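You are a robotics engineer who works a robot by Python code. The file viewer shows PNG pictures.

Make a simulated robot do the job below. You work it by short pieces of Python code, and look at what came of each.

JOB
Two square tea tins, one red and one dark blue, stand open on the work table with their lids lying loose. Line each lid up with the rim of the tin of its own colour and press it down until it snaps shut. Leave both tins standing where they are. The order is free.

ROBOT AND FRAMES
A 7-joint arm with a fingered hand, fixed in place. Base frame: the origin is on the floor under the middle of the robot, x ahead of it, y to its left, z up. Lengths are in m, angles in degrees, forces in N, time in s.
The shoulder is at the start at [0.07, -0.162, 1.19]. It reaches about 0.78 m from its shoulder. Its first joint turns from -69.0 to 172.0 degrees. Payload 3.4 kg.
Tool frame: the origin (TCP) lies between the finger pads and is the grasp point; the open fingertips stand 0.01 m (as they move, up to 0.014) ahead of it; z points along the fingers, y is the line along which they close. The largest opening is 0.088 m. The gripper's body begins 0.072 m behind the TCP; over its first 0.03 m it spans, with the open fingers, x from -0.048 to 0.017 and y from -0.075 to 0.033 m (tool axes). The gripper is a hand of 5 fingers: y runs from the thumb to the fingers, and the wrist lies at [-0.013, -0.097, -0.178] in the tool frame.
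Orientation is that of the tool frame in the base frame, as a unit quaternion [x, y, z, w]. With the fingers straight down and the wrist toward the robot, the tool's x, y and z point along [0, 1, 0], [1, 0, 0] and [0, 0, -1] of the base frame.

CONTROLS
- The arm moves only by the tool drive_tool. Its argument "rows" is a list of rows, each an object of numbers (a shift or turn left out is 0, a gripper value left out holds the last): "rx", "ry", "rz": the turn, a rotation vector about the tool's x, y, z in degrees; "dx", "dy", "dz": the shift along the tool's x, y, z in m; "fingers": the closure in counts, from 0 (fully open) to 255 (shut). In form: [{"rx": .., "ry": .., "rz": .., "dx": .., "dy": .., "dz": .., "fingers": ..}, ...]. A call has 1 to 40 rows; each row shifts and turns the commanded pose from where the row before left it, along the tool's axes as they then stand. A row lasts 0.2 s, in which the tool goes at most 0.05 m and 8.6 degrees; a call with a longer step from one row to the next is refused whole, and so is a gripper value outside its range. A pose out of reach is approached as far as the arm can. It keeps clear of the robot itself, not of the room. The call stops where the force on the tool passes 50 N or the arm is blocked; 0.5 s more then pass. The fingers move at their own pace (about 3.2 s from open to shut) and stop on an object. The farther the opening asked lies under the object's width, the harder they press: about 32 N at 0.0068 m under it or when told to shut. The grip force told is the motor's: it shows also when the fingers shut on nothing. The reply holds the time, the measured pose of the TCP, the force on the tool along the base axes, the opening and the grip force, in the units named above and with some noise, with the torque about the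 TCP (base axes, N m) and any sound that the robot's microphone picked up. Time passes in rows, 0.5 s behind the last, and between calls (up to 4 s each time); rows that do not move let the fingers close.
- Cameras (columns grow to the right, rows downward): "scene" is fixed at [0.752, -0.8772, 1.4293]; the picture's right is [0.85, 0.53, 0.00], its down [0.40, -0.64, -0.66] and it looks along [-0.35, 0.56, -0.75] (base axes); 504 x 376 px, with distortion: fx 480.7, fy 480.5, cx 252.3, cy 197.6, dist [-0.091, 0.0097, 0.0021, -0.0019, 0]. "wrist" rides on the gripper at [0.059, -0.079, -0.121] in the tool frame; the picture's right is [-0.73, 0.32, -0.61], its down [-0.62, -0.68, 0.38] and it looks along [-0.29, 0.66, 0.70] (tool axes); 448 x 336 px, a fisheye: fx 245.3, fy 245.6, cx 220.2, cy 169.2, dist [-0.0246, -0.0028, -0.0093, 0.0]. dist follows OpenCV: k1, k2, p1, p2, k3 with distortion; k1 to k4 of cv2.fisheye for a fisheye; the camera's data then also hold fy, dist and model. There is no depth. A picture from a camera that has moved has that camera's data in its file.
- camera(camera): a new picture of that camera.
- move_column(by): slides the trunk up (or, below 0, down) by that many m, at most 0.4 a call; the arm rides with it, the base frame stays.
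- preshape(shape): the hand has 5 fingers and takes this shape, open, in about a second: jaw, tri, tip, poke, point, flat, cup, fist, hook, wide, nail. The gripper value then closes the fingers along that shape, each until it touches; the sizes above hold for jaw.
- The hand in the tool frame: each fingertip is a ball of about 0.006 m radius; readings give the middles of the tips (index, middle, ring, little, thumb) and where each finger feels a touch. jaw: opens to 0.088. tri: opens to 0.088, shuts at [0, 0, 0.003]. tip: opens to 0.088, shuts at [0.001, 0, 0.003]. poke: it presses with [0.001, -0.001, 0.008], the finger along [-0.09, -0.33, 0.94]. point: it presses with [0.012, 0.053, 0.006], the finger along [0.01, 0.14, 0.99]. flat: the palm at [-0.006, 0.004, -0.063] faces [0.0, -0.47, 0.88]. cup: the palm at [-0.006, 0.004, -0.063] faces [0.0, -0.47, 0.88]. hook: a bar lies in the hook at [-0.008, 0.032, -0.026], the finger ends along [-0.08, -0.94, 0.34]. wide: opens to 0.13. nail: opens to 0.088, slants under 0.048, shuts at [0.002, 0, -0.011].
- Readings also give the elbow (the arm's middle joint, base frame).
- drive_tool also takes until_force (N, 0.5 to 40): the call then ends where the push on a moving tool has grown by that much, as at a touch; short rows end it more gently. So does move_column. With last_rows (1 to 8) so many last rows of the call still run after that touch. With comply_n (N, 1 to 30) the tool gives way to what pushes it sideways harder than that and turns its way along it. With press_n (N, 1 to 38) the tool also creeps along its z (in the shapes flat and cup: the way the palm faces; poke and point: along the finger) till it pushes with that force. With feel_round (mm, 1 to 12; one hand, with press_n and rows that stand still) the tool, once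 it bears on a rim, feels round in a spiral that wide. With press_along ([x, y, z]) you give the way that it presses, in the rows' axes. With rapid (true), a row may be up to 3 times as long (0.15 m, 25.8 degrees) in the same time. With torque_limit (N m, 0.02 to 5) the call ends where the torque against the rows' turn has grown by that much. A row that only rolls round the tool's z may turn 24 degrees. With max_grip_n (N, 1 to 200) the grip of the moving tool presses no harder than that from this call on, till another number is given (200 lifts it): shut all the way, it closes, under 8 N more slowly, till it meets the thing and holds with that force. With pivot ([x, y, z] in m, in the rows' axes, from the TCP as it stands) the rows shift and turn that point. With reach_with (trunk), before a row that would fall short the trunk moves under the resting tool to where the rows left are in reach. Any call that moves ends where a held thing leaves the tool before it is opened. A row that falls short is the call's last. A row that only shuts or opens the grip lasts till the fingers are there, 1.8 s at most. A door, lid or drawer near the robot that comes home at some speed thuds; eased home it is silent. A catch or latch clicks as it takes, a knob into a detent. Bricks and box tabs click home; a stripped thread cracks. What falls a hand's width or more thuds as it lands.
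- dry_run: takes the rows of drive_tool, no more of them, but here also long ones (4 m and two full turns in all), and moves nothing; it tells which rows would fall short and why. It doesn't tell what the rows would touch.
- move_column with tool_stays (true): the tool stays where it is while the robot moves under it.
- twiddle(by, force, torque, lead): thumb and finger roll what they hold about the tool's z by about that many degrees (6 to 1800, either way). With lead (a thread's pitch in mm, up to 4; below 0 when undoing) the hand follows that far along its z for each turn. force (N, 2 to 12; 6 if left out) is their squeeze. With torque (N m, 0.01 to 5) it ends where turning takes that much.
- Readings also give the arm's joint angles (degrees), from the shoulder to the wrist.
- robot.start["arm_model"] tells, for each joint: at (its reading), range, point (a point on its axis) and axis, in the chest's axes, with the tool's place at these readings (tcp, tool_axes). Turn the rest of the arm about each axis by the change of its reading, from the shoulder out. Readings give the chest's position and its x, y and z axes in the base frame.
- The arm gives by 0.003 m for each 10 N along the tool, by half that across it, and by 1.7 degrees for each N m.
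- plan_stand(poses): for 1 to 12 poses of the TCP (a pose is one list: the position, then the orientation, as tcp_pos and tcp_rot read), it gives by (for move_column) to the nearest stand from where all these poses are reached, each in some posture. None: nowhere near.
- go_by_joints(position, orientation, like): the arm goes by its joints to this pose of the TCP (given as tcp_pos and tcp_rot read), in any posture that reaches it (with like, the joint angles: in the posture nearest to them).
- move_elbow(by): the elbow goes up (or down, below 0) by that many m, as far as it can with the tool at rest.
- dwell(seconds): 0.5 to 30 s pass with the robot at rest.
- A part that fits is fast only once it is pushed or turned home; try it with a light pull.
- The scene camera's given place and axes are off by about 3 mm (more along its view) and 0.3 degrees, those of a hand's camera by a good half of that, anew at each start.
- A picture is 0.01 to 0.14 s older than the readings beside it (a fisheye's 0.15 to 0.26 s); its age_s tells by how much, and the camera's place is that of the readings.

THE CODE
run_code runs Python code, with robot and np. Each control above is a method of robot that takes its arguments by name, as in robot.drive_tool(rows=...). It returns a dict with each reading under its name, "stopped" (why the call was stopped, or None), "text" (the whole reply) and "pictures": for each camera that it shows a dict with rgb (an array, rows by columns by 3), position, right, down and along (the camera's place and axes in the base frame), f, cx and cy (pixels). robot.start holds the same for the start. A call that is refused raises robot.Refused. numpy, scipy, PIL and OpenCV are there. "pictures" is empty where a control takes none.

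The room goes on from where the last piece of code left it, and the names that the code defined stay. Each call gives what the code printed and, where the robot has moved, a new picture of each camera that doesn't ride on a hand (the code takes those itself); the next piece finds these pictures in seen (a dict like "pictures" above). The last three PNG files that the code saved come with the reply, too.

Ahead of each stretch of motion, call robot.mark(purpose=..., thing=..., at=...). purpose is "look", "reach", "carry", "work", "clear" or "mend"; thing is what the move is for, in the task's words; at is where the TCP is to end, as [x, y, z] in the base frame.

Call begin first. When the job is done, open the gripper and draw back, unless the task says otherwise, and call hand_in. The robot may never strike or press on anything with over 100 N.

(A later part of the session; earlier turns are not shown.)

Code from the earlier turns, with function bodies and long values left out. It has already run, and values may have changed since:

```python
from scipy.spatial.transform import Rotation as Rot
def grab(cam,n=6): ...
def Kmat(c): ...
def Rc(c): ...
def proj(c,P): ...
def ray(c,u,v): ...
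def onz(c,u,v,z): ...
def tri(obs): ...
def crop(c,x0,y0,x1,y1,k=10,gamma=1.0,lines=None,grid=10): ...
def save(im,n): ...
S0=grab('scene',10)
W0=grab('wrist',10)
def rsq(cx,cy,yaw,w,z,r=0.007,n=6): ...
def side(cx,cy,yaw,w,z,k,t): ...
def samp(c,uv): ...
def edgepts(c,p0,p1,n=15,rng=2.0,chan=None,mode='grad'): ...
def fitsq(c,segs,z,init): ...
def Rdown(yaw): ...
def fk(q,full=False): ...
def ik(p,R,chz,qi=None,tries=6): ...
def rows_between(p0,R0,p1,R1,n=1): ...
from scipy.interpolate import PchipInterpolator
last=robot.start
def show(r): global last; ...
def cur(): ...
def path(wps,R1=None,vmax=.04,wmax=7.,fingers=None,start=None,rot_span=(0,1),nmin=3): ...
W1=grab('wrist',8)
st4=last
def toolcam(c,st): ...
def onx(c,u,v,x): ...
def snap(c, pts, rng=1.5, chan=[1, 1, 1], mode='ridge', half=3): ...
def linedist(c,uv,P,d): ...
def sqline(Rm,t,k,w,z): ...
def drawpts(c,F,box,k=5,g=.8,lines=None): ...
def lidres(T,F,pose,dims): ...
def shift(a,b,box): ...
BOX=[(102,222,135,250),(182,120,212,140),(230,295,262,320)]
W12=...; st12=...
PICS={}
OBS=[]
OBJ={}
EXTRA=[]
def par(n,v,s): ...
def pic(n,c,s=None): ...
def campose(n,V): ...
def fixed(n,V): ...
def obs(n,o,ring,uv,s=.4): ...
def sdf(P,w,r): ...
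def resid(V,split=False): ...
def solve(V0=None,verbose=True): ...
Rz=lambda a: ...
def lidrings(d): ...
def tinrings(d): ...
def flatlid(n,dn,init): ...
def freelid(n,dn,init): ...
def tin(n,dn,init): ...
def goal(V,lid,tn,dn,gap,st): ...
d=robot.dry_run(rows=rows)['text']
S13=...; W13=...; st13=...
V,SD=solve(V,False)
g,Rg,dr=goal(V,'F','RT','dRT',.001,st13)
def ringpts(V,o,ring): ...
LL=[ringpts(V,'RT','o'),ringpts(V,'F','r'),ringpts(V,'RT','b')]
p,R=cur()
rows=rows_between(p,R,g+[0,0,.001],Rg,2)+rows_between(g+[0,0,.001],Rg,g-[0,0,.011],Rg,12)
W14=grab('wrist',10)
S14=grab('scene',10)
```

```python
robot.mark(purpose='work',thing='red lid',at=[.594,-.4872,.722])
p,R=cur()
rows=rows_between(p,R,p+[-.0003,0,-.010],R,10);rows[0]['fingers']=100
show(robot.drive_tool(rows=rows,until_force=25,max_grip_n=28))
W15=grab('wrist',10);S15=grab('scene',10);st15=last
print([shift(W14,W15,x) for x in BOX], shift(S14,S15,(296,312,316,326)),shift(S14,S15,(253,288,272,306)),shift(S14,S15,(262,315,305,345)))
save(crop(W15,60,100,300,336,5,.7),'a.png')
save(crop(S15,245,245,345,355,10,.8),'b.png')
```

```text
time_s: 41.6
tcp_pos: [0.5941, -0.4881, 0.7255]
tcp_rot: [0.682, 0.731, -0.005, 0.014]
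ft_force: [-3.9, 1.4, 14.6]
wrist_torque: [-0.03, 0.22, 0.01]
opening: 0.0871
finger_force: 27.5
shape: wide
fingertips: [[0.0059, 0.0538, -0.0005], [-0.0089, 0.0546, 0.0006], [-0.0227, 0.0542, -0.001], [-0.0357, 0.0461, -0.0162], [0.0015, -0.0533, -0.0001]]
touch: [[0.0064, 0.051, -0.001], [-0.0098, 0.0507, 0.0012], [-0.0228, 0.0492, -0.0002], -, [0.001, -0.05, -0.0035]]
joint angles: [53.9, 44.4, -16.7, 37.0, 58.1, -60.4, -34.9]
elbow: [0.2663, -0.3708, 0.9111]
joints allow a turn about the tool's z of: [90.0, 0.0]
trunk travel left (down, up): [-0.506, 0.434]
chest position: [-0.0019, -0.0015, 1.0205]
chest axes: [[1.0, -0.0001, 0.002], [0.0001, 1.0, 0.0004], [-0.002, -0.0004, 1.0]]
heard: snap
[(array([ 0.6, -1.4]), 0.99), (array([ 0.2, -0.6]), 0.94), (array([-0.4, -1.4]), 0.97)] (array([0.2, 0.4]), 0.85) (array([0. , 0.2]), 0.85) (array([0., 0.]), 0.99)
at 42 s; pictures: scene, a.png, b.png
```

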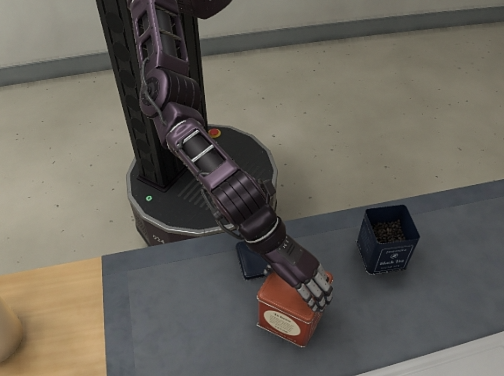

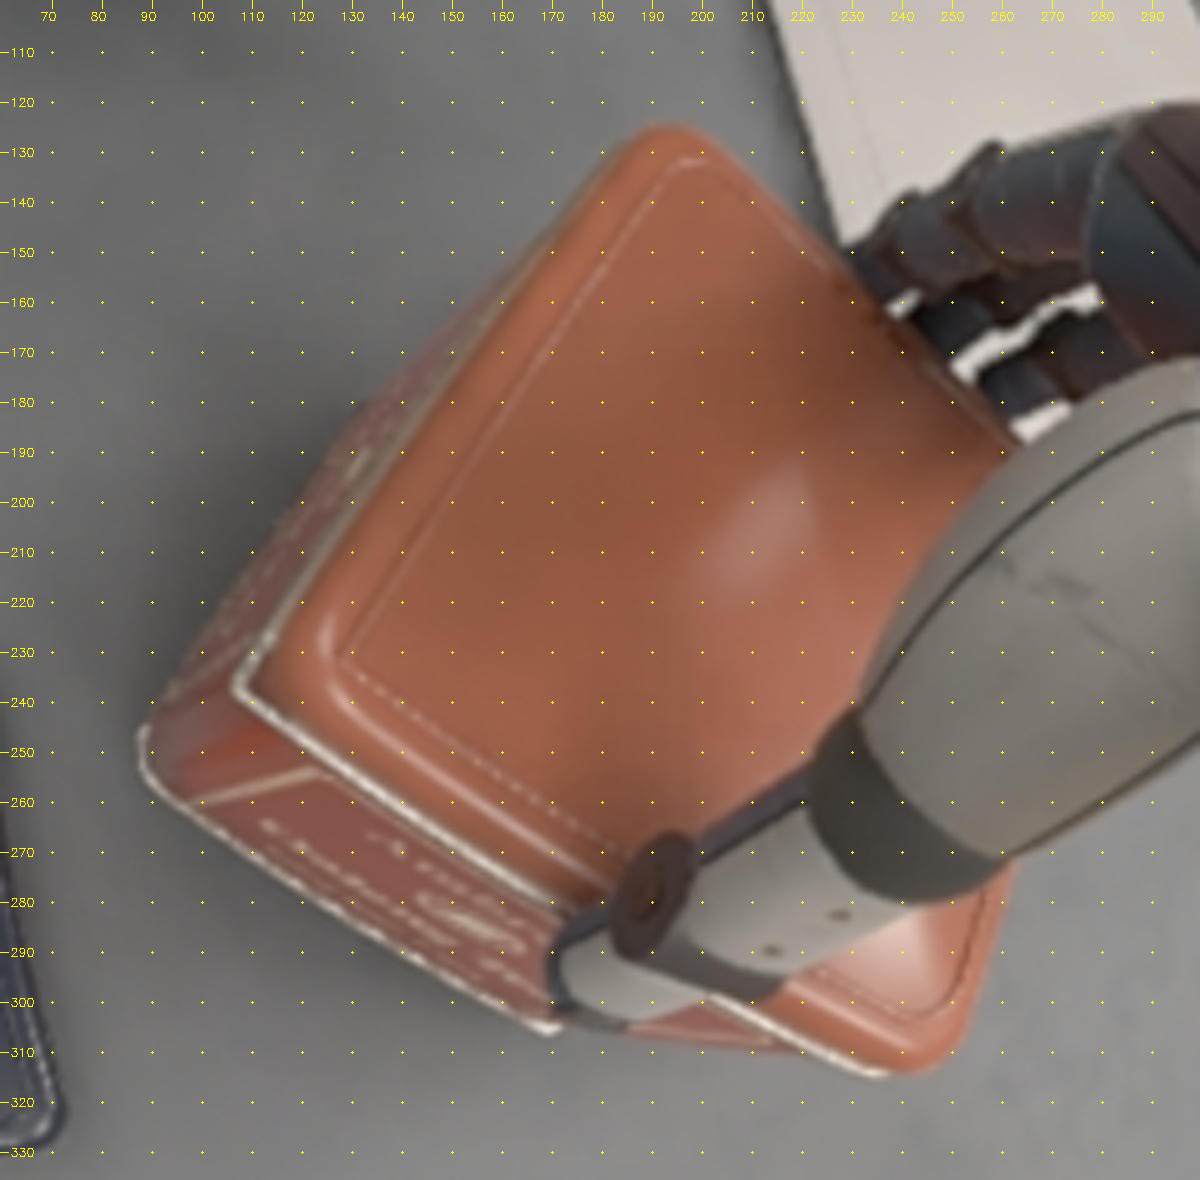

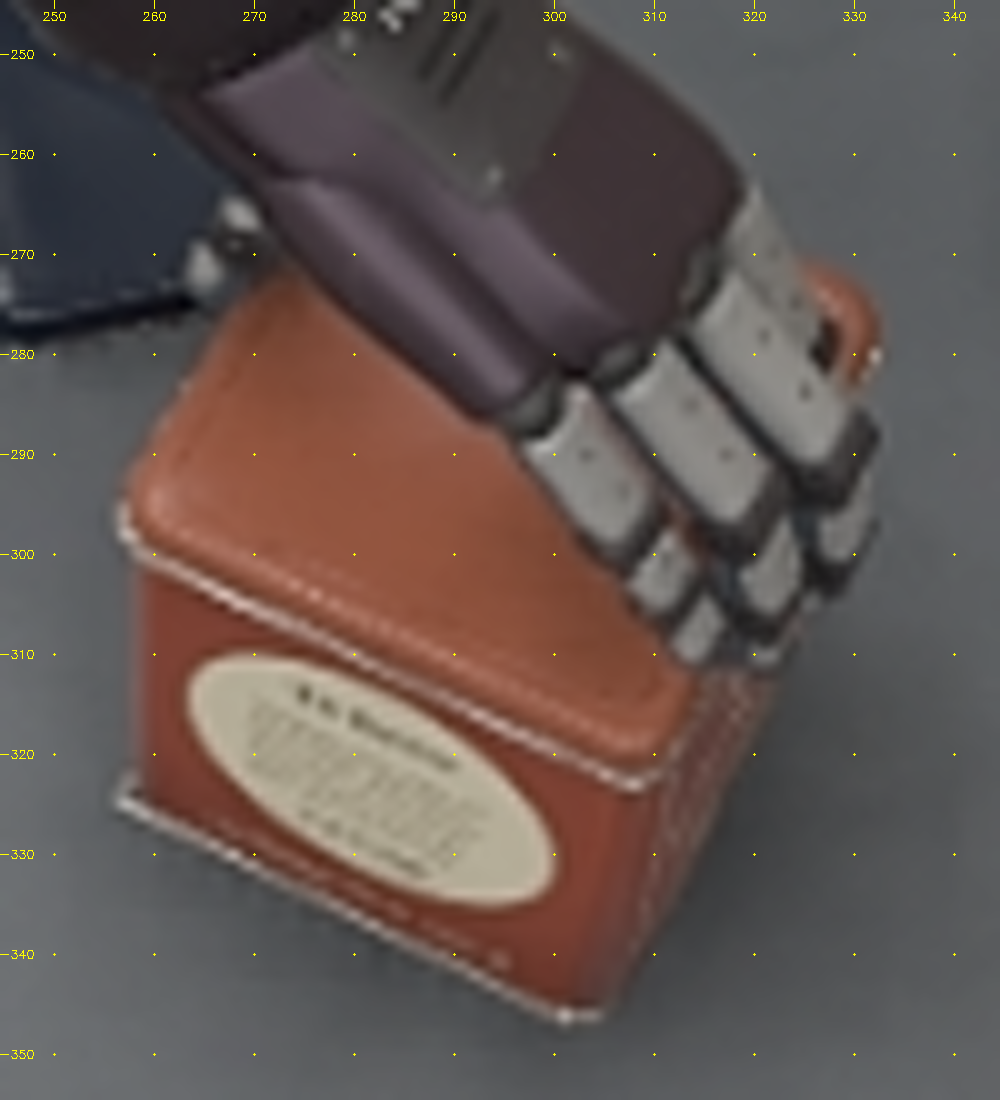

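```python
def reobs(src,dst,osrc,odst,d):
    c=PICS[dst]
    for n,o,ring,uv,D,s in list(OBS):
        if n==src and o==osrc and ring!='l':
            if s==.6: continue
            obs(dst,odst,ring,snap(c,uv+d,mode='valley' if s==.7 else 'ridge',rng=1.2),s)
for n in ['S15','W15']: pic(n,globals()[n])
freelid('G','dRL',[.593,-.488,.718,0,0,3.7])
k=len(OBS)
reobs('W13','W15','F','G',[0,-1.2])
obs('W15','RT','b',snap(W15,[(99,263),(121,278.3),(141,290.5),(160,301.3)]));obs('W15','RT','b',[(87.8,250),(89.5,255.3)],.6)
obs('S15','G','b',snap(S15,[(260,300.7),(282,311),(304,321.8)]));obs('S15','G','b',[(332,280.2)],.6)
V,SD=solve(V,False)
for o,r in list(zip(OBS,resid(V,True)))[k:]: print(o[:3],np.round(r*o[5],1))
for n in ['dRL','dRT','RT','G','zt']: print(n,V[n],SD[n])
save(crop(S0,250,280,320,335,14,1,grid=10),'a.png');save(crop(S15,250,280,320,335,14,1,grid=10),'b.png')
```

```text
('W15', 'G', 'b') [-0.1  0.1 -0.3  3. ]
('W15', 'G', 'b') [-0.1 -0.1 -0. ]
('W15', 'G', 'b') [ 0.2 -0.1]
('W15', 'G', 'r') [ 0.2 -0.1 -0.2 -0.4]
('W15', 'G', 'r') [ 0.1  0.3 -0.2]
('W15', 'G', 'r') [-0.6  0.3]
('W15', 'G', 'r') [-0.1  0.1]
('W15', 'RT', 'b') [-0.2 -0.   0.   0.1]
('W15', 'RT', 'b') [-0.2 -0.2]
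('S15', 'G', 'b') [-0.2  0.1 -0.2]
('S15', 'G', 'b') [0.]
dRL [0.1001 0.0872 0.0104] [0.0007 0.0005 0.0007]
dRT [0.0957 0.1061 0.0008 0.0008 0.0085] [0.0007 0.0008 0.0004 0.0008 0.0007]
RT [ 0.5936 -0.4882  3.581 ] [0.0013 0.0013 0.2063]
G [ 0.5938 -0.4885  0.7183  0.2548 -0.0574  3.3441] [0.0013 0.0013 0.0014 0.5919 0.5083 0.2361]
zt [0.6196] [0.001]
at 42 s; pictures: a.png, b.png
```

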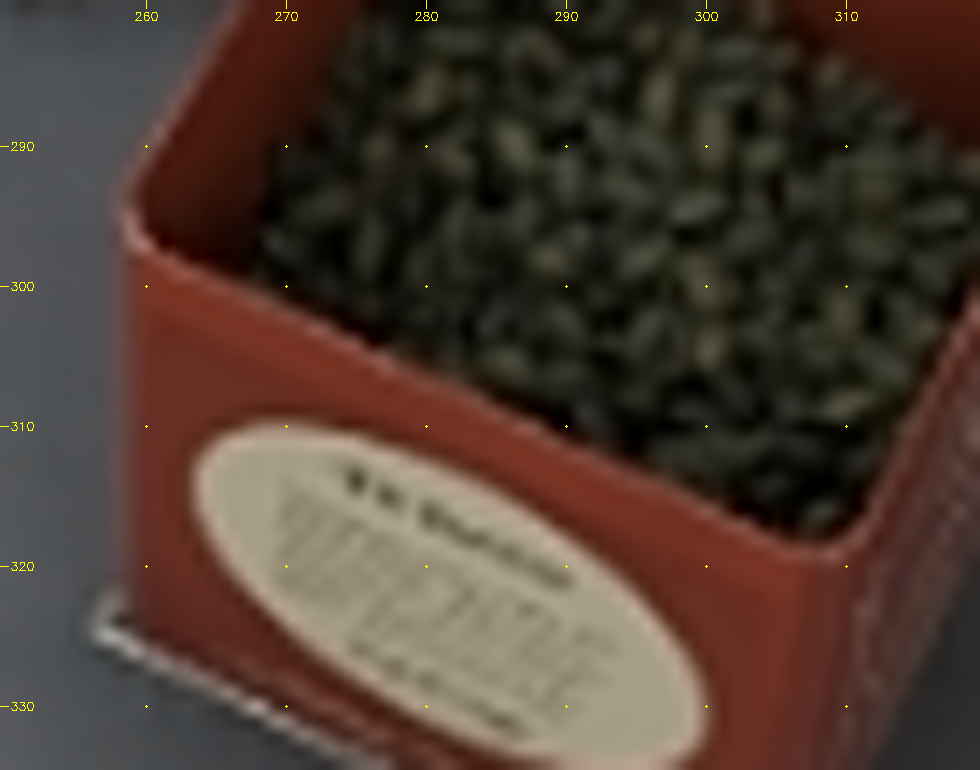

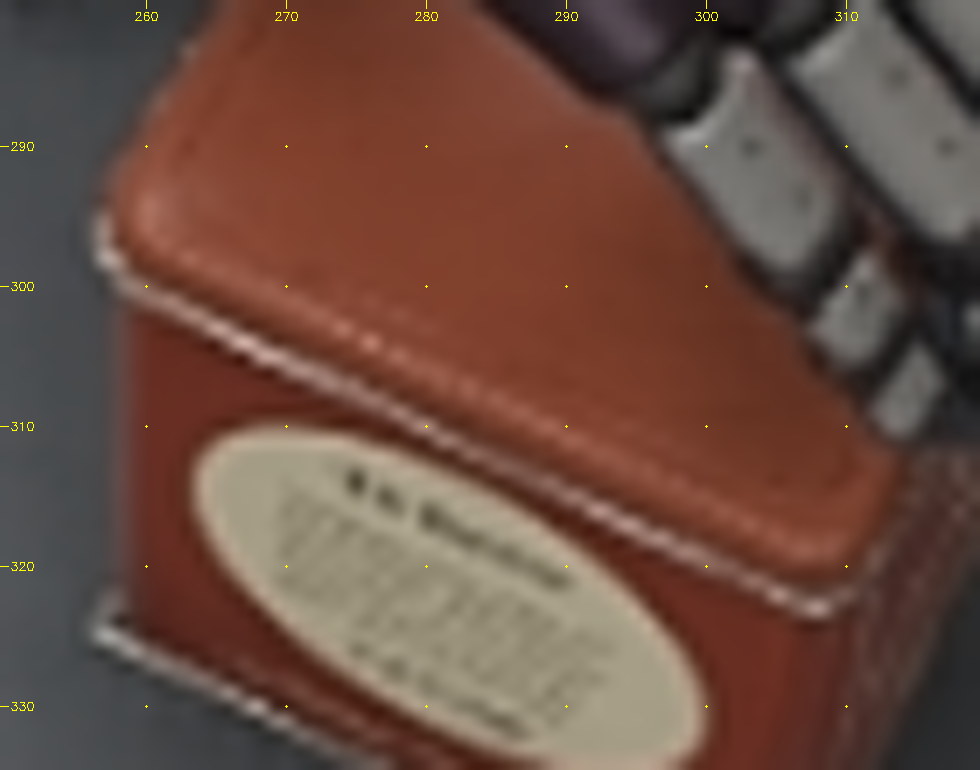

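```python
p,R=cur()
rows=rows_between(p,R,p+[0,0,.0115],R,5)+[dict()]*3
show(robot.drive_tool(rows=rows,max_grip_n=14))
W16=grab('wrist',6);S16=grab('scene',10);st16=last
print([shift(W15,W16,x) for x in BOX], shift(S15,S16,(296,312,316,326)),shift(S15,S16,(253,288,272,306)),shift(S15,S16,(262,315,305,345)))
save(crop(W16,0,60,300,336,4,.7),'a.png')
save(crop(S16,245,245,345,355,10,.8),'b.png')
```

```text
time_s: 43.2
tcp_pos: [0.5942, -0.4891, 0.728]
tcp_rot: [0.683, 0.731, -0.004, 0.012]
ft_force: [-0.2, -0.7, -2.2]
mean force: [-0.17, 0.22, -2.45]
wrist_torque: [0.02, 0.03, 0.0]
opening: 0.095
finger_force: 13.9
shape: wide
fingertips: [[0.0046, 0.0547, 0.0], [-0.0089, 0.0546, 0.0006], [-0.0222, 0.0532, -0.0009], [-0.0357, 0.0461, -0.0162], [0.0015, -0.0533, -0.0001]]
touch: [[0.0044, 0.0499, -0.0004], [-0.0083, 0.05, 0.0005], [-0.0233, 0.0488, -0.0002], -, [0.0004, -0.0494, -0.0013]]
joint angles: [52.9, 45.1, -16.6, 39.7, 58.0, -61.4, -33.2]
elbow: [0.2643, -0.3765, 0.9039]
joints allow a turn about the tool's z of: [90.0, -10.0]
trunk travel left (down, up): [-0.506, 0.434]
chest position: [0.0014, -0.0038, 1.019]
chest axes: [[1.0, -0.0001, -0.0012], [0.0001, 1.0, 0.0027], [0.0012, -0.0027, 1.0]]
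[(array([-1. ,  0.4]), 0.97), (array([-0.8,  1.4]), 0.94), (array([-1.4,  0.6]), 0.96)] (array([-0.4,  0.2]), 0.93) (array([-0.2,  0. ]), 0.92) (array([-0.2,  0.2]), 0.99)
at 43 s; pictures: scene, a.png, b.png
```

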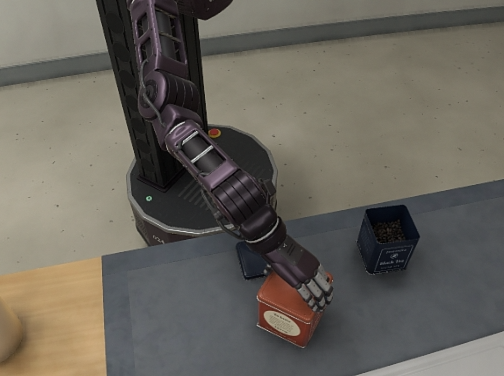

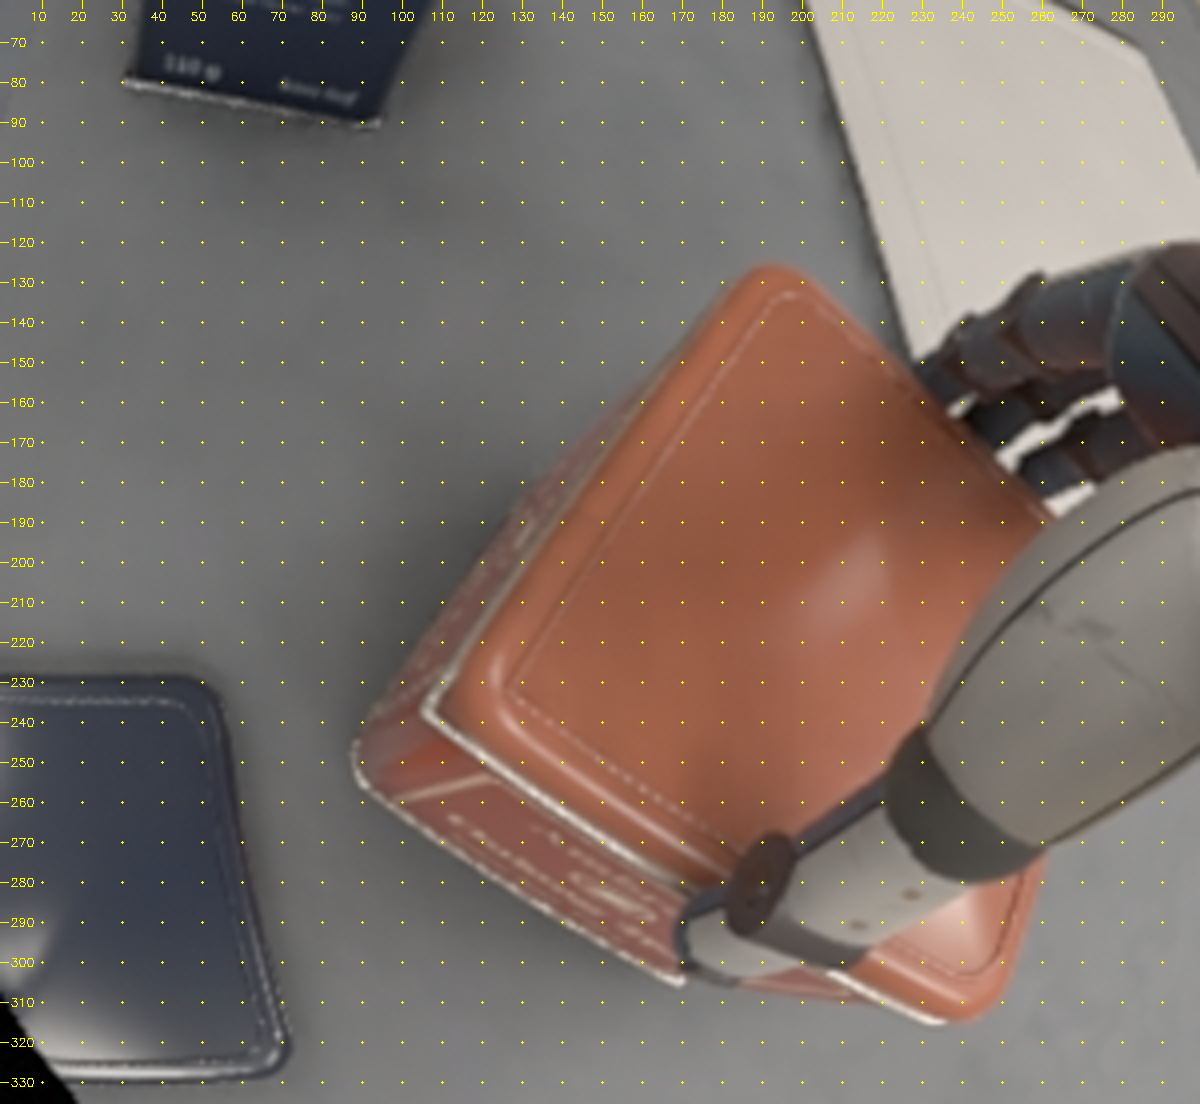

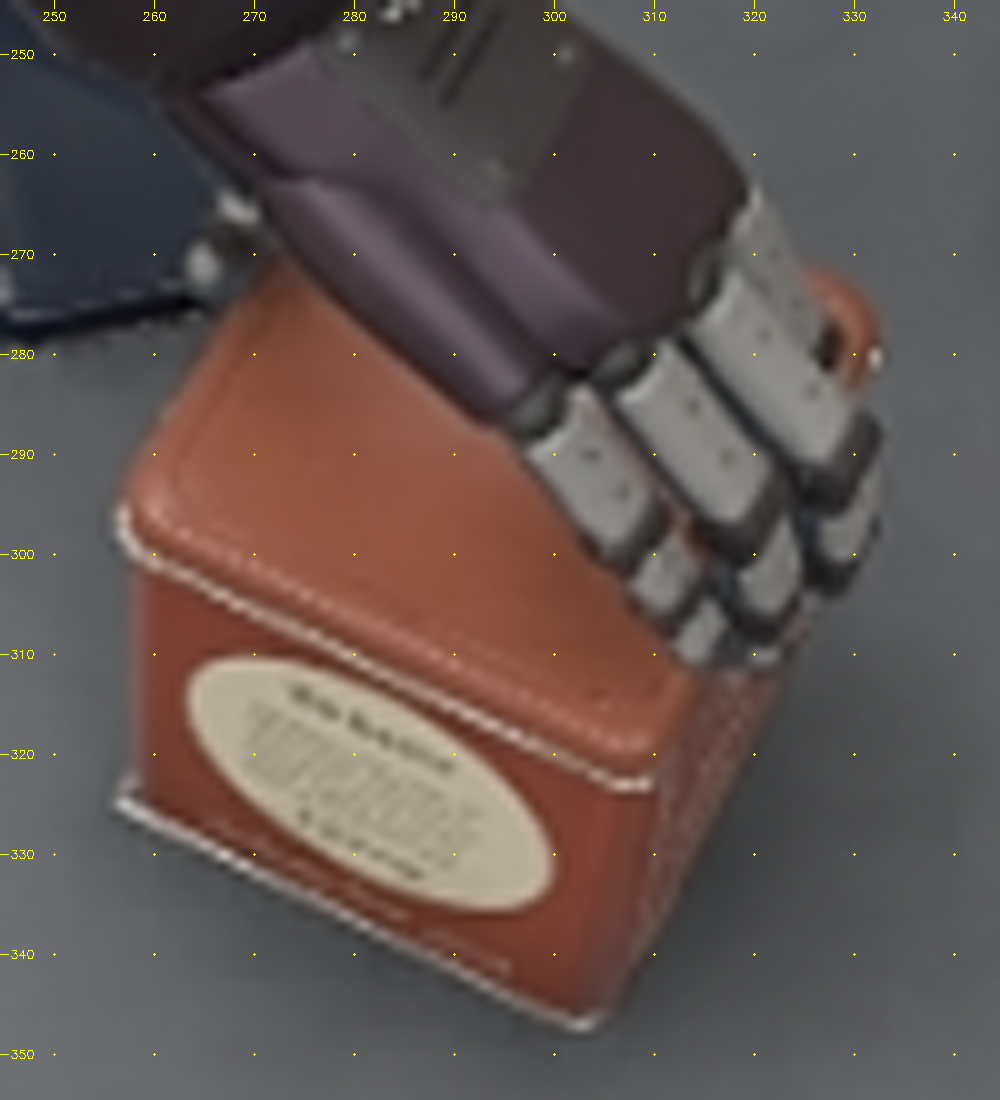

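```python
save(crop(W12,0,0,130,110,9,.55),'a.png')
save(crop(W12,0,210,90,336,9,.55),'b.png')
save(crop(W1,225,0,305,70,13,.55),'c.png')
```

```text
at 43 s; pictures: a.png, b.png, c.png
```

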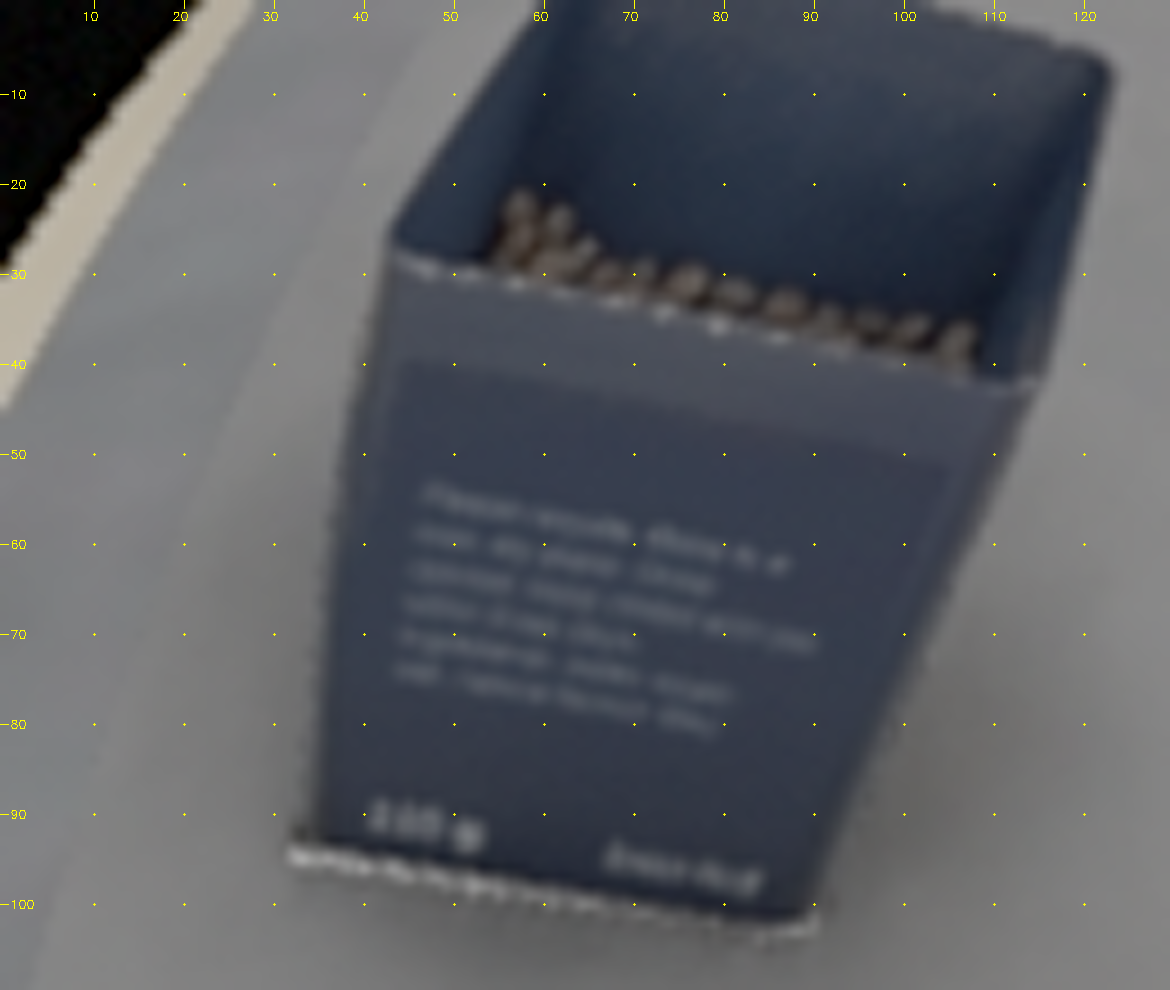

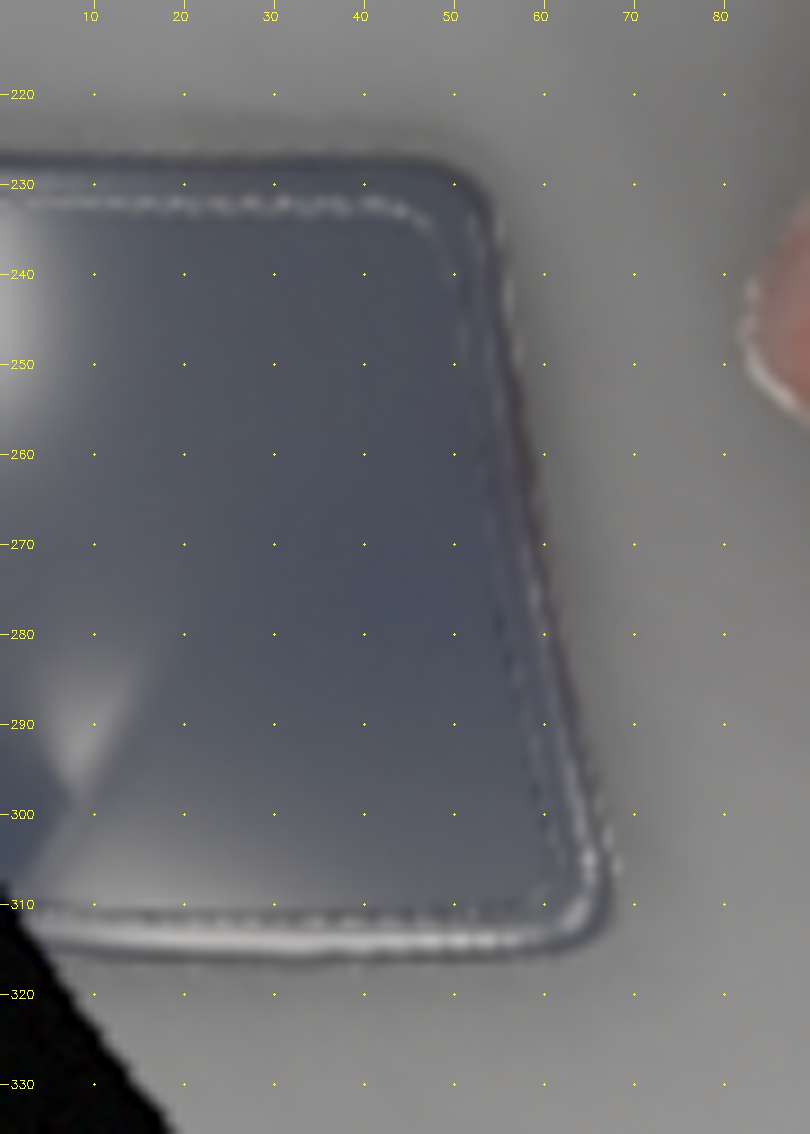

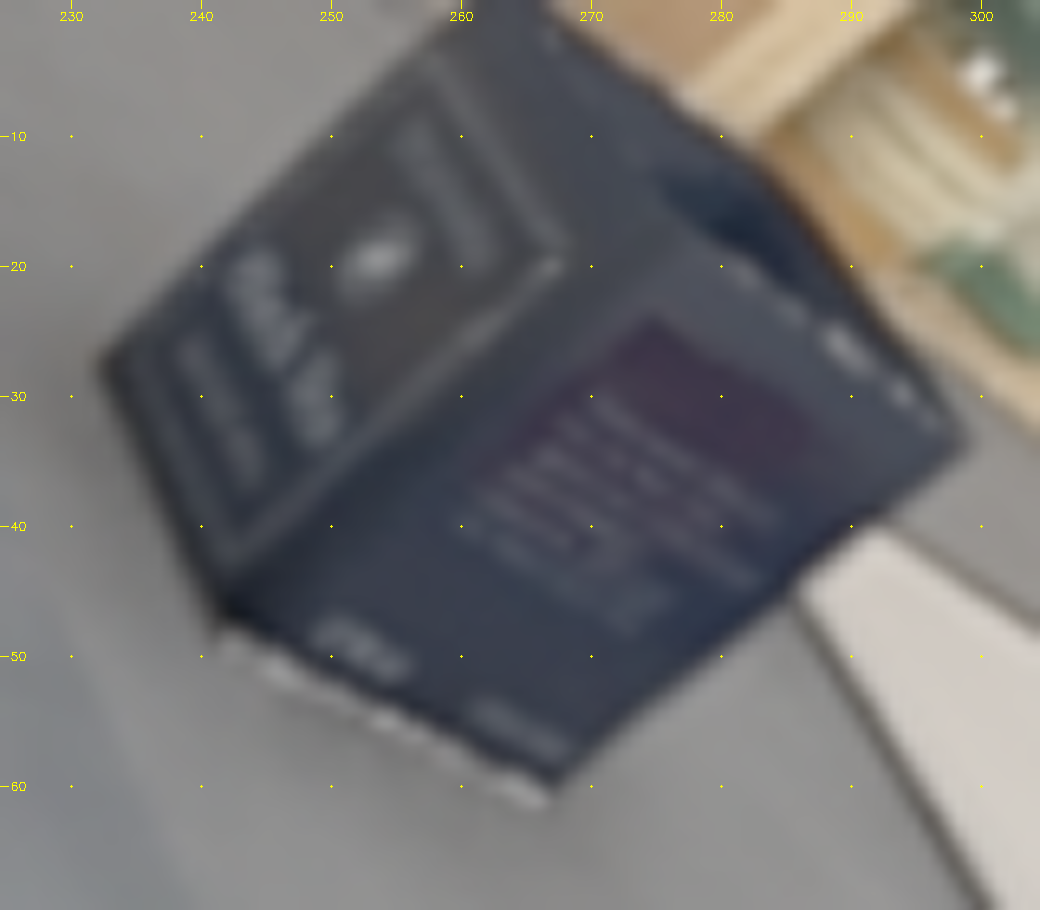

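```python
def lidrings(d): return {'b':(d[0],.0008,1e-4),'r':(d[1],d[2],.004),'s':(d[0]-.002,d[2]-.0005,.009)}
par('dBL',[.086,.0735,.0105],[.01,.01,.002]);par('dBT',[.082,.106,.0008,.001,.008],[.01,.01,.0004,.0008,.002])
EXTRA[:]=[lambda V:((V['dBL'][0]-V['dBT'][0])-(V['dRL'][0]-V['dRT'][0]))/.0005]
tin('BT','dBT',[.683,-.275,40.6]);flatlid('BL','dBL',[.478,-.41,46])
k=len(OBS)
obs('S0','BT','o',snap(S0,[(369,208.2),(385,206.3),(400,204.5)],mode='grad'));obs('S0','BT','o',snap(S0,[(407.2,209),(412.6,221),(418,232.6)],mode='grad'))
obs('S0','BT','i',snap(S0,[(382,242.3),(403,239.6)],mode='grad',rng=1));obs('S0','BT','i',snap(S0,[(367.5,216),(375.5,237)],mode='grad',rng=1))
obs('S0','BT','b',snap(S0,[(357.5,247),(364.5,266)],rng=1),.6)
obs('W12','BT','m',snap(W12,[(50,30),(78,35.5),(104,41)]));obs('W12','BT','b',snap(W12,[(38,95.3),(60,99),(83,102.5)]))
obs('W12','BT','o',snap(W12,[(46,20),(56,4.5)],mode='grad'));obs('W12','BT','o',snap(W12,[(122,13),(117.3,35)],mode='grad'));obs('W12','BT','o',snap(W12,[(109,1.7),(117,4)],mode='grad',half=2),.6)
obs('W1','BT','m',snap(W1,[(281,20),(294,30)]));obs('W1','BT','b',snap(W1,[(245,50.3),(263,59.5)]));obs('W1','BT','o',snap(W1,[(269,2.3),(281,10.7)],mode='grad'))
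obs('W0','BT','o',snap(W0,[(218,47),(235,54.3)],mode='grad'));obs('W0','BT','o',snap(W0,[(239.5,60),(245,73)],mode='grad',rng=1),.6)
obs('W12','BL','r',snap(W12,[(8,232),(24,232.3),(40,232.5)]));obs('W12','BL','r',snap(W12,[(15,311),(32,311.6),(50,311.6)],mode='valley'),.7);obs('W12','BL','b',snap(W12,[(55.7,238),(57,250)]),.7);obs('W12','BL','b',[(67.3,302.5),(66.3,298.7)],.7)
obs('W12','BL','s',snap(W12,[(14,316.3),(32,317),(55,316.3)],mode='grad',rng=1),.7)
obs('S0','BL','s',snap(S0,[(241,241.2),(256,238),(271,235.2)],mode='grad'),.6);obs('S0','BL','r',snap(S0,[(249,241.5),(267,237.7)]),.7)
obs('S0','BL','r',snap(S0,[(239.5,250),(244,269)],mode='valley',rng=1),.7)
obs('W0','BL','s',snap(W0,[(203,153),(220,153.2)],mode='grad'),.7);obs('W0','BL','s',snap(W0,[(235.3,176),(238,184)],mode='grad',half=2),.7);obs('W0','BL','b',[(196,154.5),(207,193.5),(213,195),(223,193.7),(232.5,192)],.7)
V,SD=solve(V,False)
for o,r in list(zip(OBS,resid(V,True)))[k:]: print(o[:3],np.round(r*o[5],1))
for n in ['dBL','dBT','BT','BL','RT','G','zt','sc','wc']: print(n,V[n],SD[n])
Rb=Rdown(V['BL'][2]-90);pb=np.r_[V['BL'][:2],.628]
Q=Rb.inv().apply(ringpts(V,'G','b')-pb);print('red lid nearest in tool frame',Q[Q[:,1].argmin()])
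Q=Rb.inv().apply(ringpts(V,'RT','o')-pb);print('red tin nearest',Q[Q[:,1].argmin()])
```

```text
('S0', 'BT', 'o') [-0.1 -0.  -0.1]
('S0', 'BT', 'o') [0.1 0.2 0.1]
('S0', 'BT', 'i') [-0.3 -0.2]
('S0', 'BT', 'i') [ 0.2 -0.3]
('S0', 'BT', 'b') [0.8 0.3]
('W12', 'BT', 'm') [-0.   0.3  0. ]
('W12', 'BT', 'b') [-0.1  0.1 -0.1]
('W12', 'BT', 'o') [ 0.1 -0. ]
('W12', 'BT', 'o') [0.1 0.1]
('W12', 'BT', 'o') [ 0.1 -0. ]
('W1', 'BT', 'm') [-0.2  0.1]
('W1', 'BT', 'b') [-0.1 -0.1]
('W1', 'BT', 'o') [-0.1 -0.1]
('W0', 'BT', 'o') [0.1 0. ]
('W0', 'BT', 'o') [-0.  0.]
('W12', 'BL', 'r') [-0.1 -0.  -0. ]
('W12', 'BL', 'r') [ 0.1 -0.4  1.6]
('W12', 'BL', 'b') [-0.4 -0. ]
('W12', 'BL', 'b') [-0.  -0.1]
('W12', 'BL', 's') [-0.5 -0.3 -0.4]
('S0', 'BL', 's') [-0.2  0.1 -0.2]
('S0', 'BL', 'r') [-0.1 -0. ]
('S0', 'BL', 'r') [ 0.1 -0.2]
('W0', 'BL', 's') [0.7 0.2]
('W0', 'BL', 's') [ 0.6 -0.2]
('W0', 'BL', 'b') [ 0.3 -0.5  0.4  0.5  0.2]
dBL [0.087  0.0751 0.0104] [0.0007 0.0006 0.001 ]
dBT [0.0831 0.1026 0.001  0.0011 0.008 ] [0.0005 0.0005 0.0004 0.0007 0.002 ]
BT [ 0.6842 -0.2753 40.279 ] [0.0015 0.0015 0.3886]
BL [ 0.479  -0.4108 44.9838] [0.0013 0.0013 0.4755]
RT [ 0.5935 -0.4885  3.5649] [0.0013 0.0013 0.1943]
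G [ 0.5936 -0.4888  0.7181  0.2461 -0.0027  3.3452] [0.0013 0.0013 0.0014 0.5863 0.502  0.2264]
zt [0.6197] [0.001]
sc [ 0.0004  0.0019 -0.0021 -0.1291  0.0798  0.4148] [0.0016 0.0019 0.0028 0.1241 0.1062 0.1268]
wc [-0.0015  0.0001 -0.0003  0.0022 -0.0284  0.1501] [0.0012 0.001  0.0012 0.0865 0.0921 0.1073]
red lid nearest in tool frame [ 0.0218  0.0656 -0.0911]
red tin nearest [ 0.0234  0.0717 -0.0973]
at 43 s; pictures: none, as the robot has not moved
```

```python
def path2(wps,vmax=.025,wmax=7,start=None,nmin=3):
    p0,Ra=start or cur()
    W=np.array([np.r_[p0,0,0,0]]+[np.r_[p,(Ra.inv()*R).as_rotvec()] for p,R in wps])
    s=np.r_[0,np.cumsum(np.linalg.norm(np.diff(W[:,:3],axis=0),axis=1)+1e-9)]
    f=PchipInterpolator(s/s[-1],W);uu=np.linspace(0,1,400);sl=np.r_[0,np.cumsum(np.linalg.norm(np.diff(f(uu)[:,:3],axis=0),axis=1)+1e-12)]
    for n in range(nmin,39):
        t=(np.arange(n)+.5)/n; v=np.minimum(1,np.minimum(t,1-t)/.28); a=np.r_[0,np.cumsum(v)/v.sum()]
        P=f(np.interp(a*sl[-1],sl,uu));d=np.diff(P,axis=0)
        if np.linalg.norm(d[:,:3],axis=1).max()<=vmax and np.degrees(np.linalg.norm(d[:,3:],axis=1).max())<=wmax: break
    poses=[(q[:3],Ra*Rot.from_rotvec(q[3:])) for q in P];rows=[]
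    for a,b in zip(poses[:-1],poses[1:]): rows+=rows_between(*a,*b)
    return rows,poses
tx=lambda a:Rot.from_euler('x',a,degrees=True)
p,R=cur();ps=p-[0,0,.001]
rows,poses=path2([(p+[0,0,.022],R),([.56,-.466,.772],Rdown(-12)*tx(-4)),([.492,-.421,.758],Rdown(-40)*tx(-13)),([.474,-.406,.715],Rdown(-45)*tx(-10)),([.4785,-.4105,.66],Rdown(-45)*tx(-1)),([.479,-.4108,.646],Rdown(-45)*tx(-.3))],start=(ps,R))
def clear(P):
    t,Ro,_=OBJ['G'](V);q=(P-t)@Ro;a=np.maximum(sdf(q[:,:2],.101,1e-4),0);b=np.maximum(q[:,2]-.011,0);return np.hypot(a,b).min()-.008
tips=np.array([[.005,.056,0],[-.009,.056,0],[-.023,.056,0],[-.036,.052,-.02],[0,-.056,0],[.01,.044,-.04]])
print([round(clear(q+r.apply(tips)),3) for q,r in poses])
i=[q[2]>.748 for q,r in poses].index(True);rows[i]['fingers']=66
rows=rows+[dict()]
d=robot.dry_run(rows=rows)['text'];print(len(rows),i,d)
```

```text
[np.float64(-0.003), np.float64(-0.003), np.float64(-0.002), np.float64(0.004), np.float64(0.015), np.float64(0.026), np.float64(0.034), np.float64(0.039), np.float64(0.04), np.float64(0.04), np.float64(0.039), np.float64(0.036), np.float64(0.029), np.float64(0.019), np.float64(0.015), np.float64(0.015), np.float64(0.013), np.float64(0.012), np.float64(0.011), np.float64(0.011), np.float64(0.01), np.float64(0.01)]
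22 4 every row is in reach
fingertips at the last pose, as now bent (base frame): [[0.521, -0.445, 0.647], [0.511, -0.455, 0.646], [0.501, -0.464, 0.648], [0.487, -0.469, 0.663], [0.442, -0.372, 0.645]]
at 43 s; pictures: scene
```

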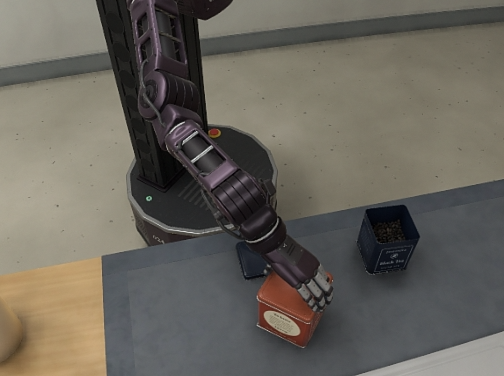

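```python
robot.mark(purpose='clear',thing='red lid',at=[.594,-.489,.75])
show(robot.drive_tool(rows=[dict(dz=.001,fingers=34),dict(),dict()]))
if last['opening']>.106:
    del rows[4]['fingers'];rows[5]['fingers']=66
    robot.mark(purpose='reach',thing='dark blue lid',at=[.479,-.4108,.627])
    show(robot.drive_tool(rows=rows))
    W17=grab('wrist',10);S17=grab('scene',10);st17=last
    save(crop(W17,70,60,330,336,4,.55),'a.png')
    save(crop(S17,215,215,345,355,8,.8),'b.png')
```

```text
time_s: 44.3
tcp_pos: [0.5947, -0.4888, 0.7278]
tcp_rot: [0.682, 0.731, -0.004, 0.014]
ft_force: [0.4, -0.6, 0.3]
mean force: [-0.19, 0.05, -0.17]
wrist_torque: [-0.03, -0.01, 0.0]
opening: 0.1132
finger_force: 0.0
shape: wide
fingertips: [[0.0046, 0.0621, -0.0063], [-0.0092, 0.0617, -0.0041], [-0.0237, 0.0621, -0.0082], [-0.0368, 0.0596, -0.0242], [-0.0012, -0.0636, -0.0058]]
joint angles: [53.0, 45.0, -16.5, 39.3, 58.0, -61.1, -33.4]
elbow: [0.267, -0.3765, 0.9079]
joints allow a turn about the tool's z of: [90.0, -10.0]
trunk travel left (down, up): [-0.506, 0.434]
chest position: [0.0011, -0.0034, 1.0191]
chest axes: [[1.0, 0.0, -0.0008], [0.0, 1.0, 0.0024], [0.0008, -0.0024, 1.0]]
time_s: 49.4
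tcp_pos: [0.4795, -0.41, 0.6449]
tcp_rot: [0.924, 0.383, 0.001, 0.006]
ft_force: [0.0, -0.5, -0.9]
wrist_torque: [-0.02, -0.02, -0.01]
opening: 0.0952
finger_force: 0.2
shape: wide
fingertips: [[0.0043, 0.0526, -0.0002], [-0.0094, 0.0538, 0.0011], [-0.0232, 0.0553, -0.002], [-0.036, 0.0514, -0.0188], [0.0007, -0.055, -0.0002]]
joint angles: [15.7, 55.1, -25.1, 95.5, 20.9, -72.5, 69.8]
elbow: [0.1461, -0.4082, 0.8476]
joints allow a turn about the tool's z of: [10.0, -120.0]
trunk travel left (down, up): [-0.506, 0.434]
chest position: [0.0005, -0.0027, 1.0218]
chest axes: [[1.0, 0.0, -0.0003], [0.0, 1.0, 0.0022], [0.0003, -0.0022, 1.0]]
at 49 s; pictures: scene, a.png, b.png
```

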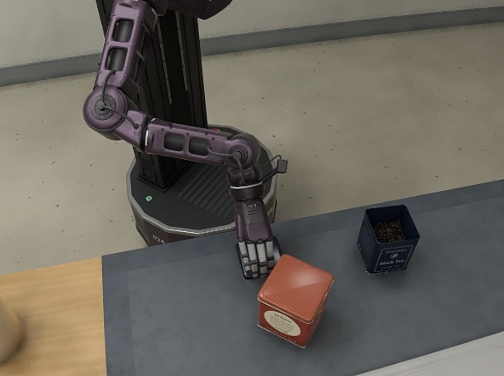

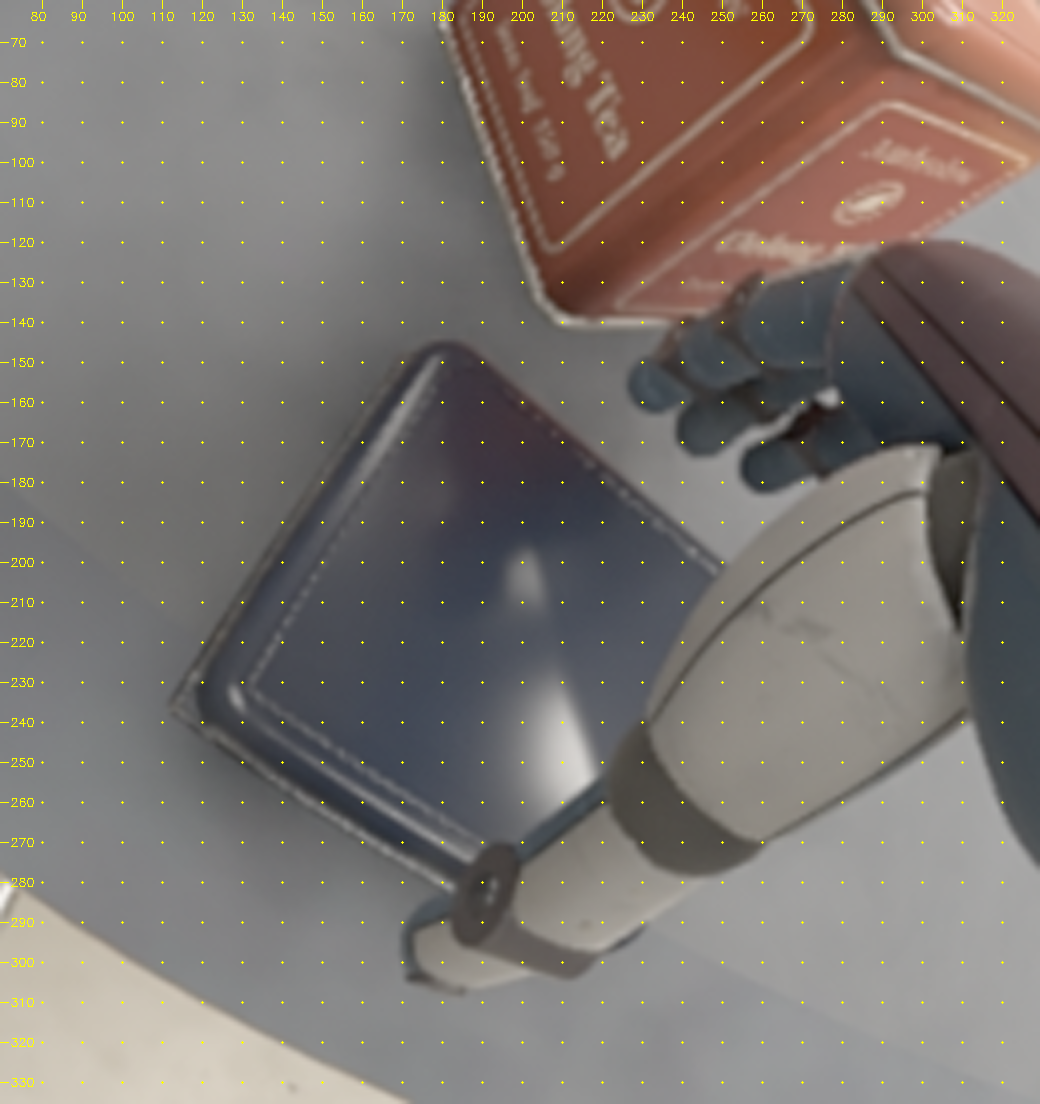

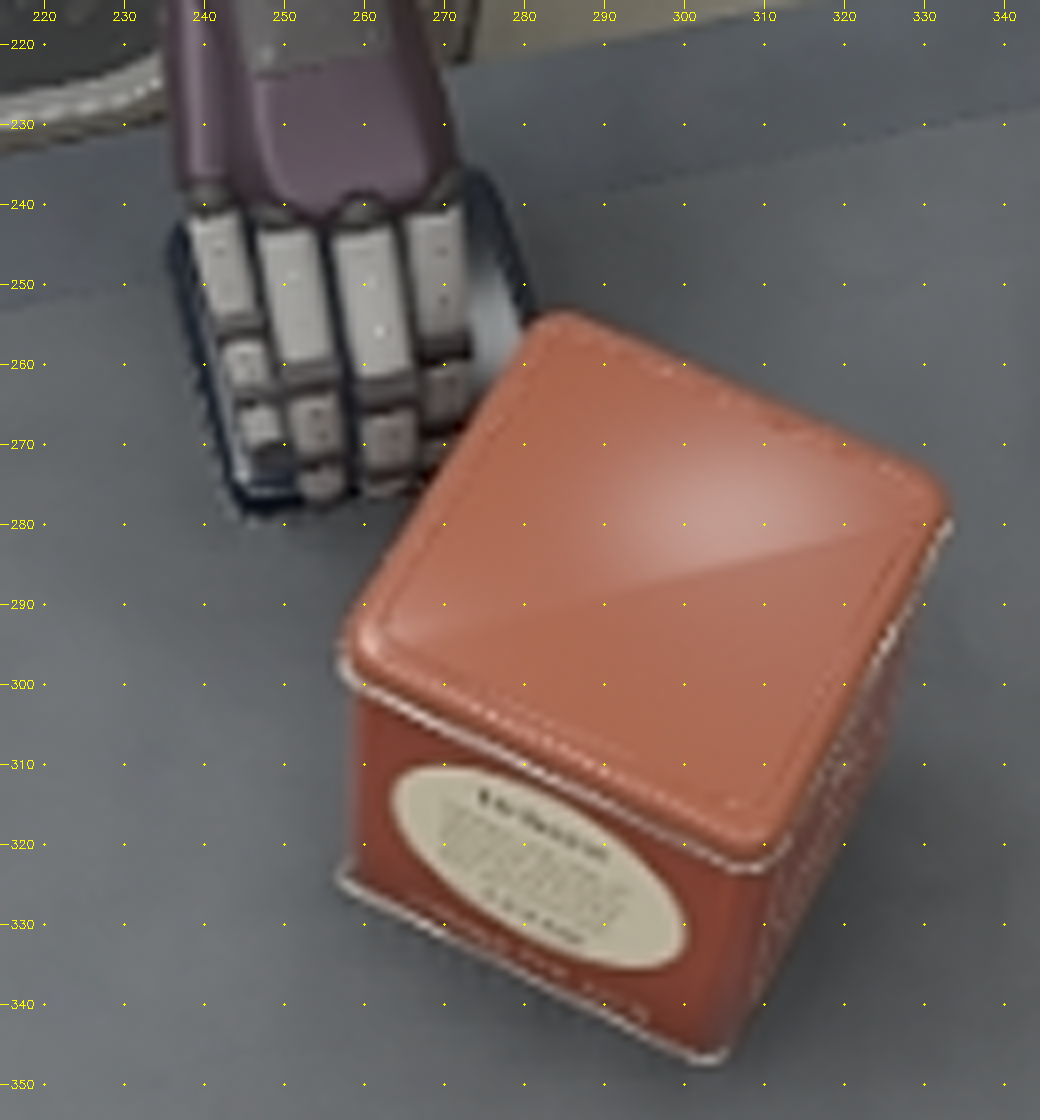

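```python
pic('W17',W17);k=len(OBS)
obs('W17','BL','b',snap(W17,[(124,244),(150,261.5),(178,279.5)]));obs('W17','BL','b',snap(W17,[(115.5,231),(135,200),(160,163.5)]),.7)
obs('W17','BL','r',snap(W17,[(135.5,224.5),(152,198),(174,164)]));obs('W17','BL','r',snap(W17,[(138,238.5),(160,253.5),(184,268.5)]));obs('W17','BL','r',snap(W17,[(197,159),(219,177),(243,197)],rng=1),.7)
V,SD=solve(V,False)
for o,r in list(zip(OBS,resid(V,True)))[k:]: print(o[:3],np.round(r*o[5],1))
for n in ['dBL','BL','eW17']: print(n,V[n],SD[n])
def intool(V,o,n,st):
    # object pose in tool frame through that picture's camera
    pc,Rcam=campose(n,V);V0=dict(V);V0['e'+n]=np.zeros(6);p0,R0c=campose(n,V0)
    t,Ro,_=OBJ[o](V);t=p0+R0c@Rcam.T@(t-pc);Ro=R0c@Rcam.T@Ro
    R=Rot.from_quat(st['tcp_rot']).as_matrix();M=R.T@Ro
    c=[Rot.from_matrix(M@Rz(90*j)@np.diag([1,-1,-1])).as_rotvec(degrees=True) for j in range(4)]
    return R.T@(t-st['tcp_pos']),min(c,key=np.linalg.norm)
print(intool(V,'BL','W17',st17));print('ref (touch y=+.0017)',intool(V,'B','W4',st4));print('ref (touch y=-.0004)',intool(V,'F','W13',st13))
```

```text
('W17', 'BL', 'b') [-0.6  0.3  0.1]
('W17', 'BL', 'b') [0.2 0.2 0.4]
('W17', 'BL', 'r') [-0.3  0.   0.1]
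('W17', 'BL', 'r') [ 0.1  0.1 -0.1]
('W17', 'BL', 'r') [ 0.6  0.2 -0. ]
dBL [0.087  0.0751 0.0108] [0.0006 0.0004 0.0007]
BL [ 0.4792 -0.4108 44.98  ] [0.0009 0.0009 0.2624]
eW17 [-0.0001  0.0002  0.0003 -0.01   -0.0027 -0.0048] [0.0006 0.0006 0.0007 0.0787 0.0785 0.0794]
(array([-0.0006,  0.    ,  0.0247]), array([0.6686, 0.1616, 0.0465]))
ref (touch y=+.0017) (array([-0.0009,  0.0028,  0.0062]), array([0.1155, 0.0346, 0.7469]))
ref (touch y=-.0004) (array([ 0.0001, -0.0008,  0.0071]), array([0.7813, 1.3986, 0.8081]))
at 49 s; pictures: none, as the robot has not moved
```

```python
rows=[dict(dz=.003,rx=.3,dy=-.0005),dict(dz=.004,dx=.0005),dict(dz=.004,fingers=74),dict(dz=.003),dict(dz=.002)]+[dict(dz=.001)]*8
show(robot.drive_tool(rows=rows,until_force=2.0))
if last['stopped'] and last['tcp_pos'][2]<.629:
    show(robot.drive_tool(rows=[dict(dz=-.0003,fingers=84),dict(fingers=120),dict(),dict()],max_grip_n=10))
W18=grab('wrist',8);S18=grab('scene',6);st18=last
save(crop(W18,85,100,330,336,5,.55),'a.png')
```

```text
time_s: 51.1
tcp_pos: [0.4797, -0.4098, 0.6349]
tcp_rot: [0.923, 0.384, 0.004, 0.004]
ft_force: [0.7, 0.4, 4.3]
wrist_torque: [-0.12, -0.18, 0.01]
opening: 0.0851
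finger_force: 10.9
shape: wide
fingertips: [[0.005, 0.0492, 0.0023], [-0.0086, 0.0499, 0.0032], [-0.0235, 0.0478, -0.0005], [-0.0361, 0.0436, -0.0135], [-0.0002, -0.0438, 0.0035]]
touch: [[0.0052, 0.0471, 0.0047], [-0.0094, 0.0469, 0.004], [-0.0231, 0.0474, 0.0049], -, [-0.0005, -0.0399, 0.0045]]
joint angles: [15.4, 54.1, -25.4, 93.8, 20.2, -71.0, 69.7]
elbow: [0.1442, -0.4066, 0.8426]
joints allow a turn about the tool's z of: [10.0, -120.0]
trunk travel left (down, up): [-0.507, 0.433]
chest position: [0.001, -0.0015, 1.0209]
chest axes: [[1.0, 0.0, 0.0004], [0.0, 1.0, 0.0017], [-0.0004, -0.0017, 1.0]]
stopped in row 6: the force on the tool changed by as much as was asked; the commanded pose now lies on the row's line, as far along as the tool got
at 51 s; pictures: scene, a.png
```

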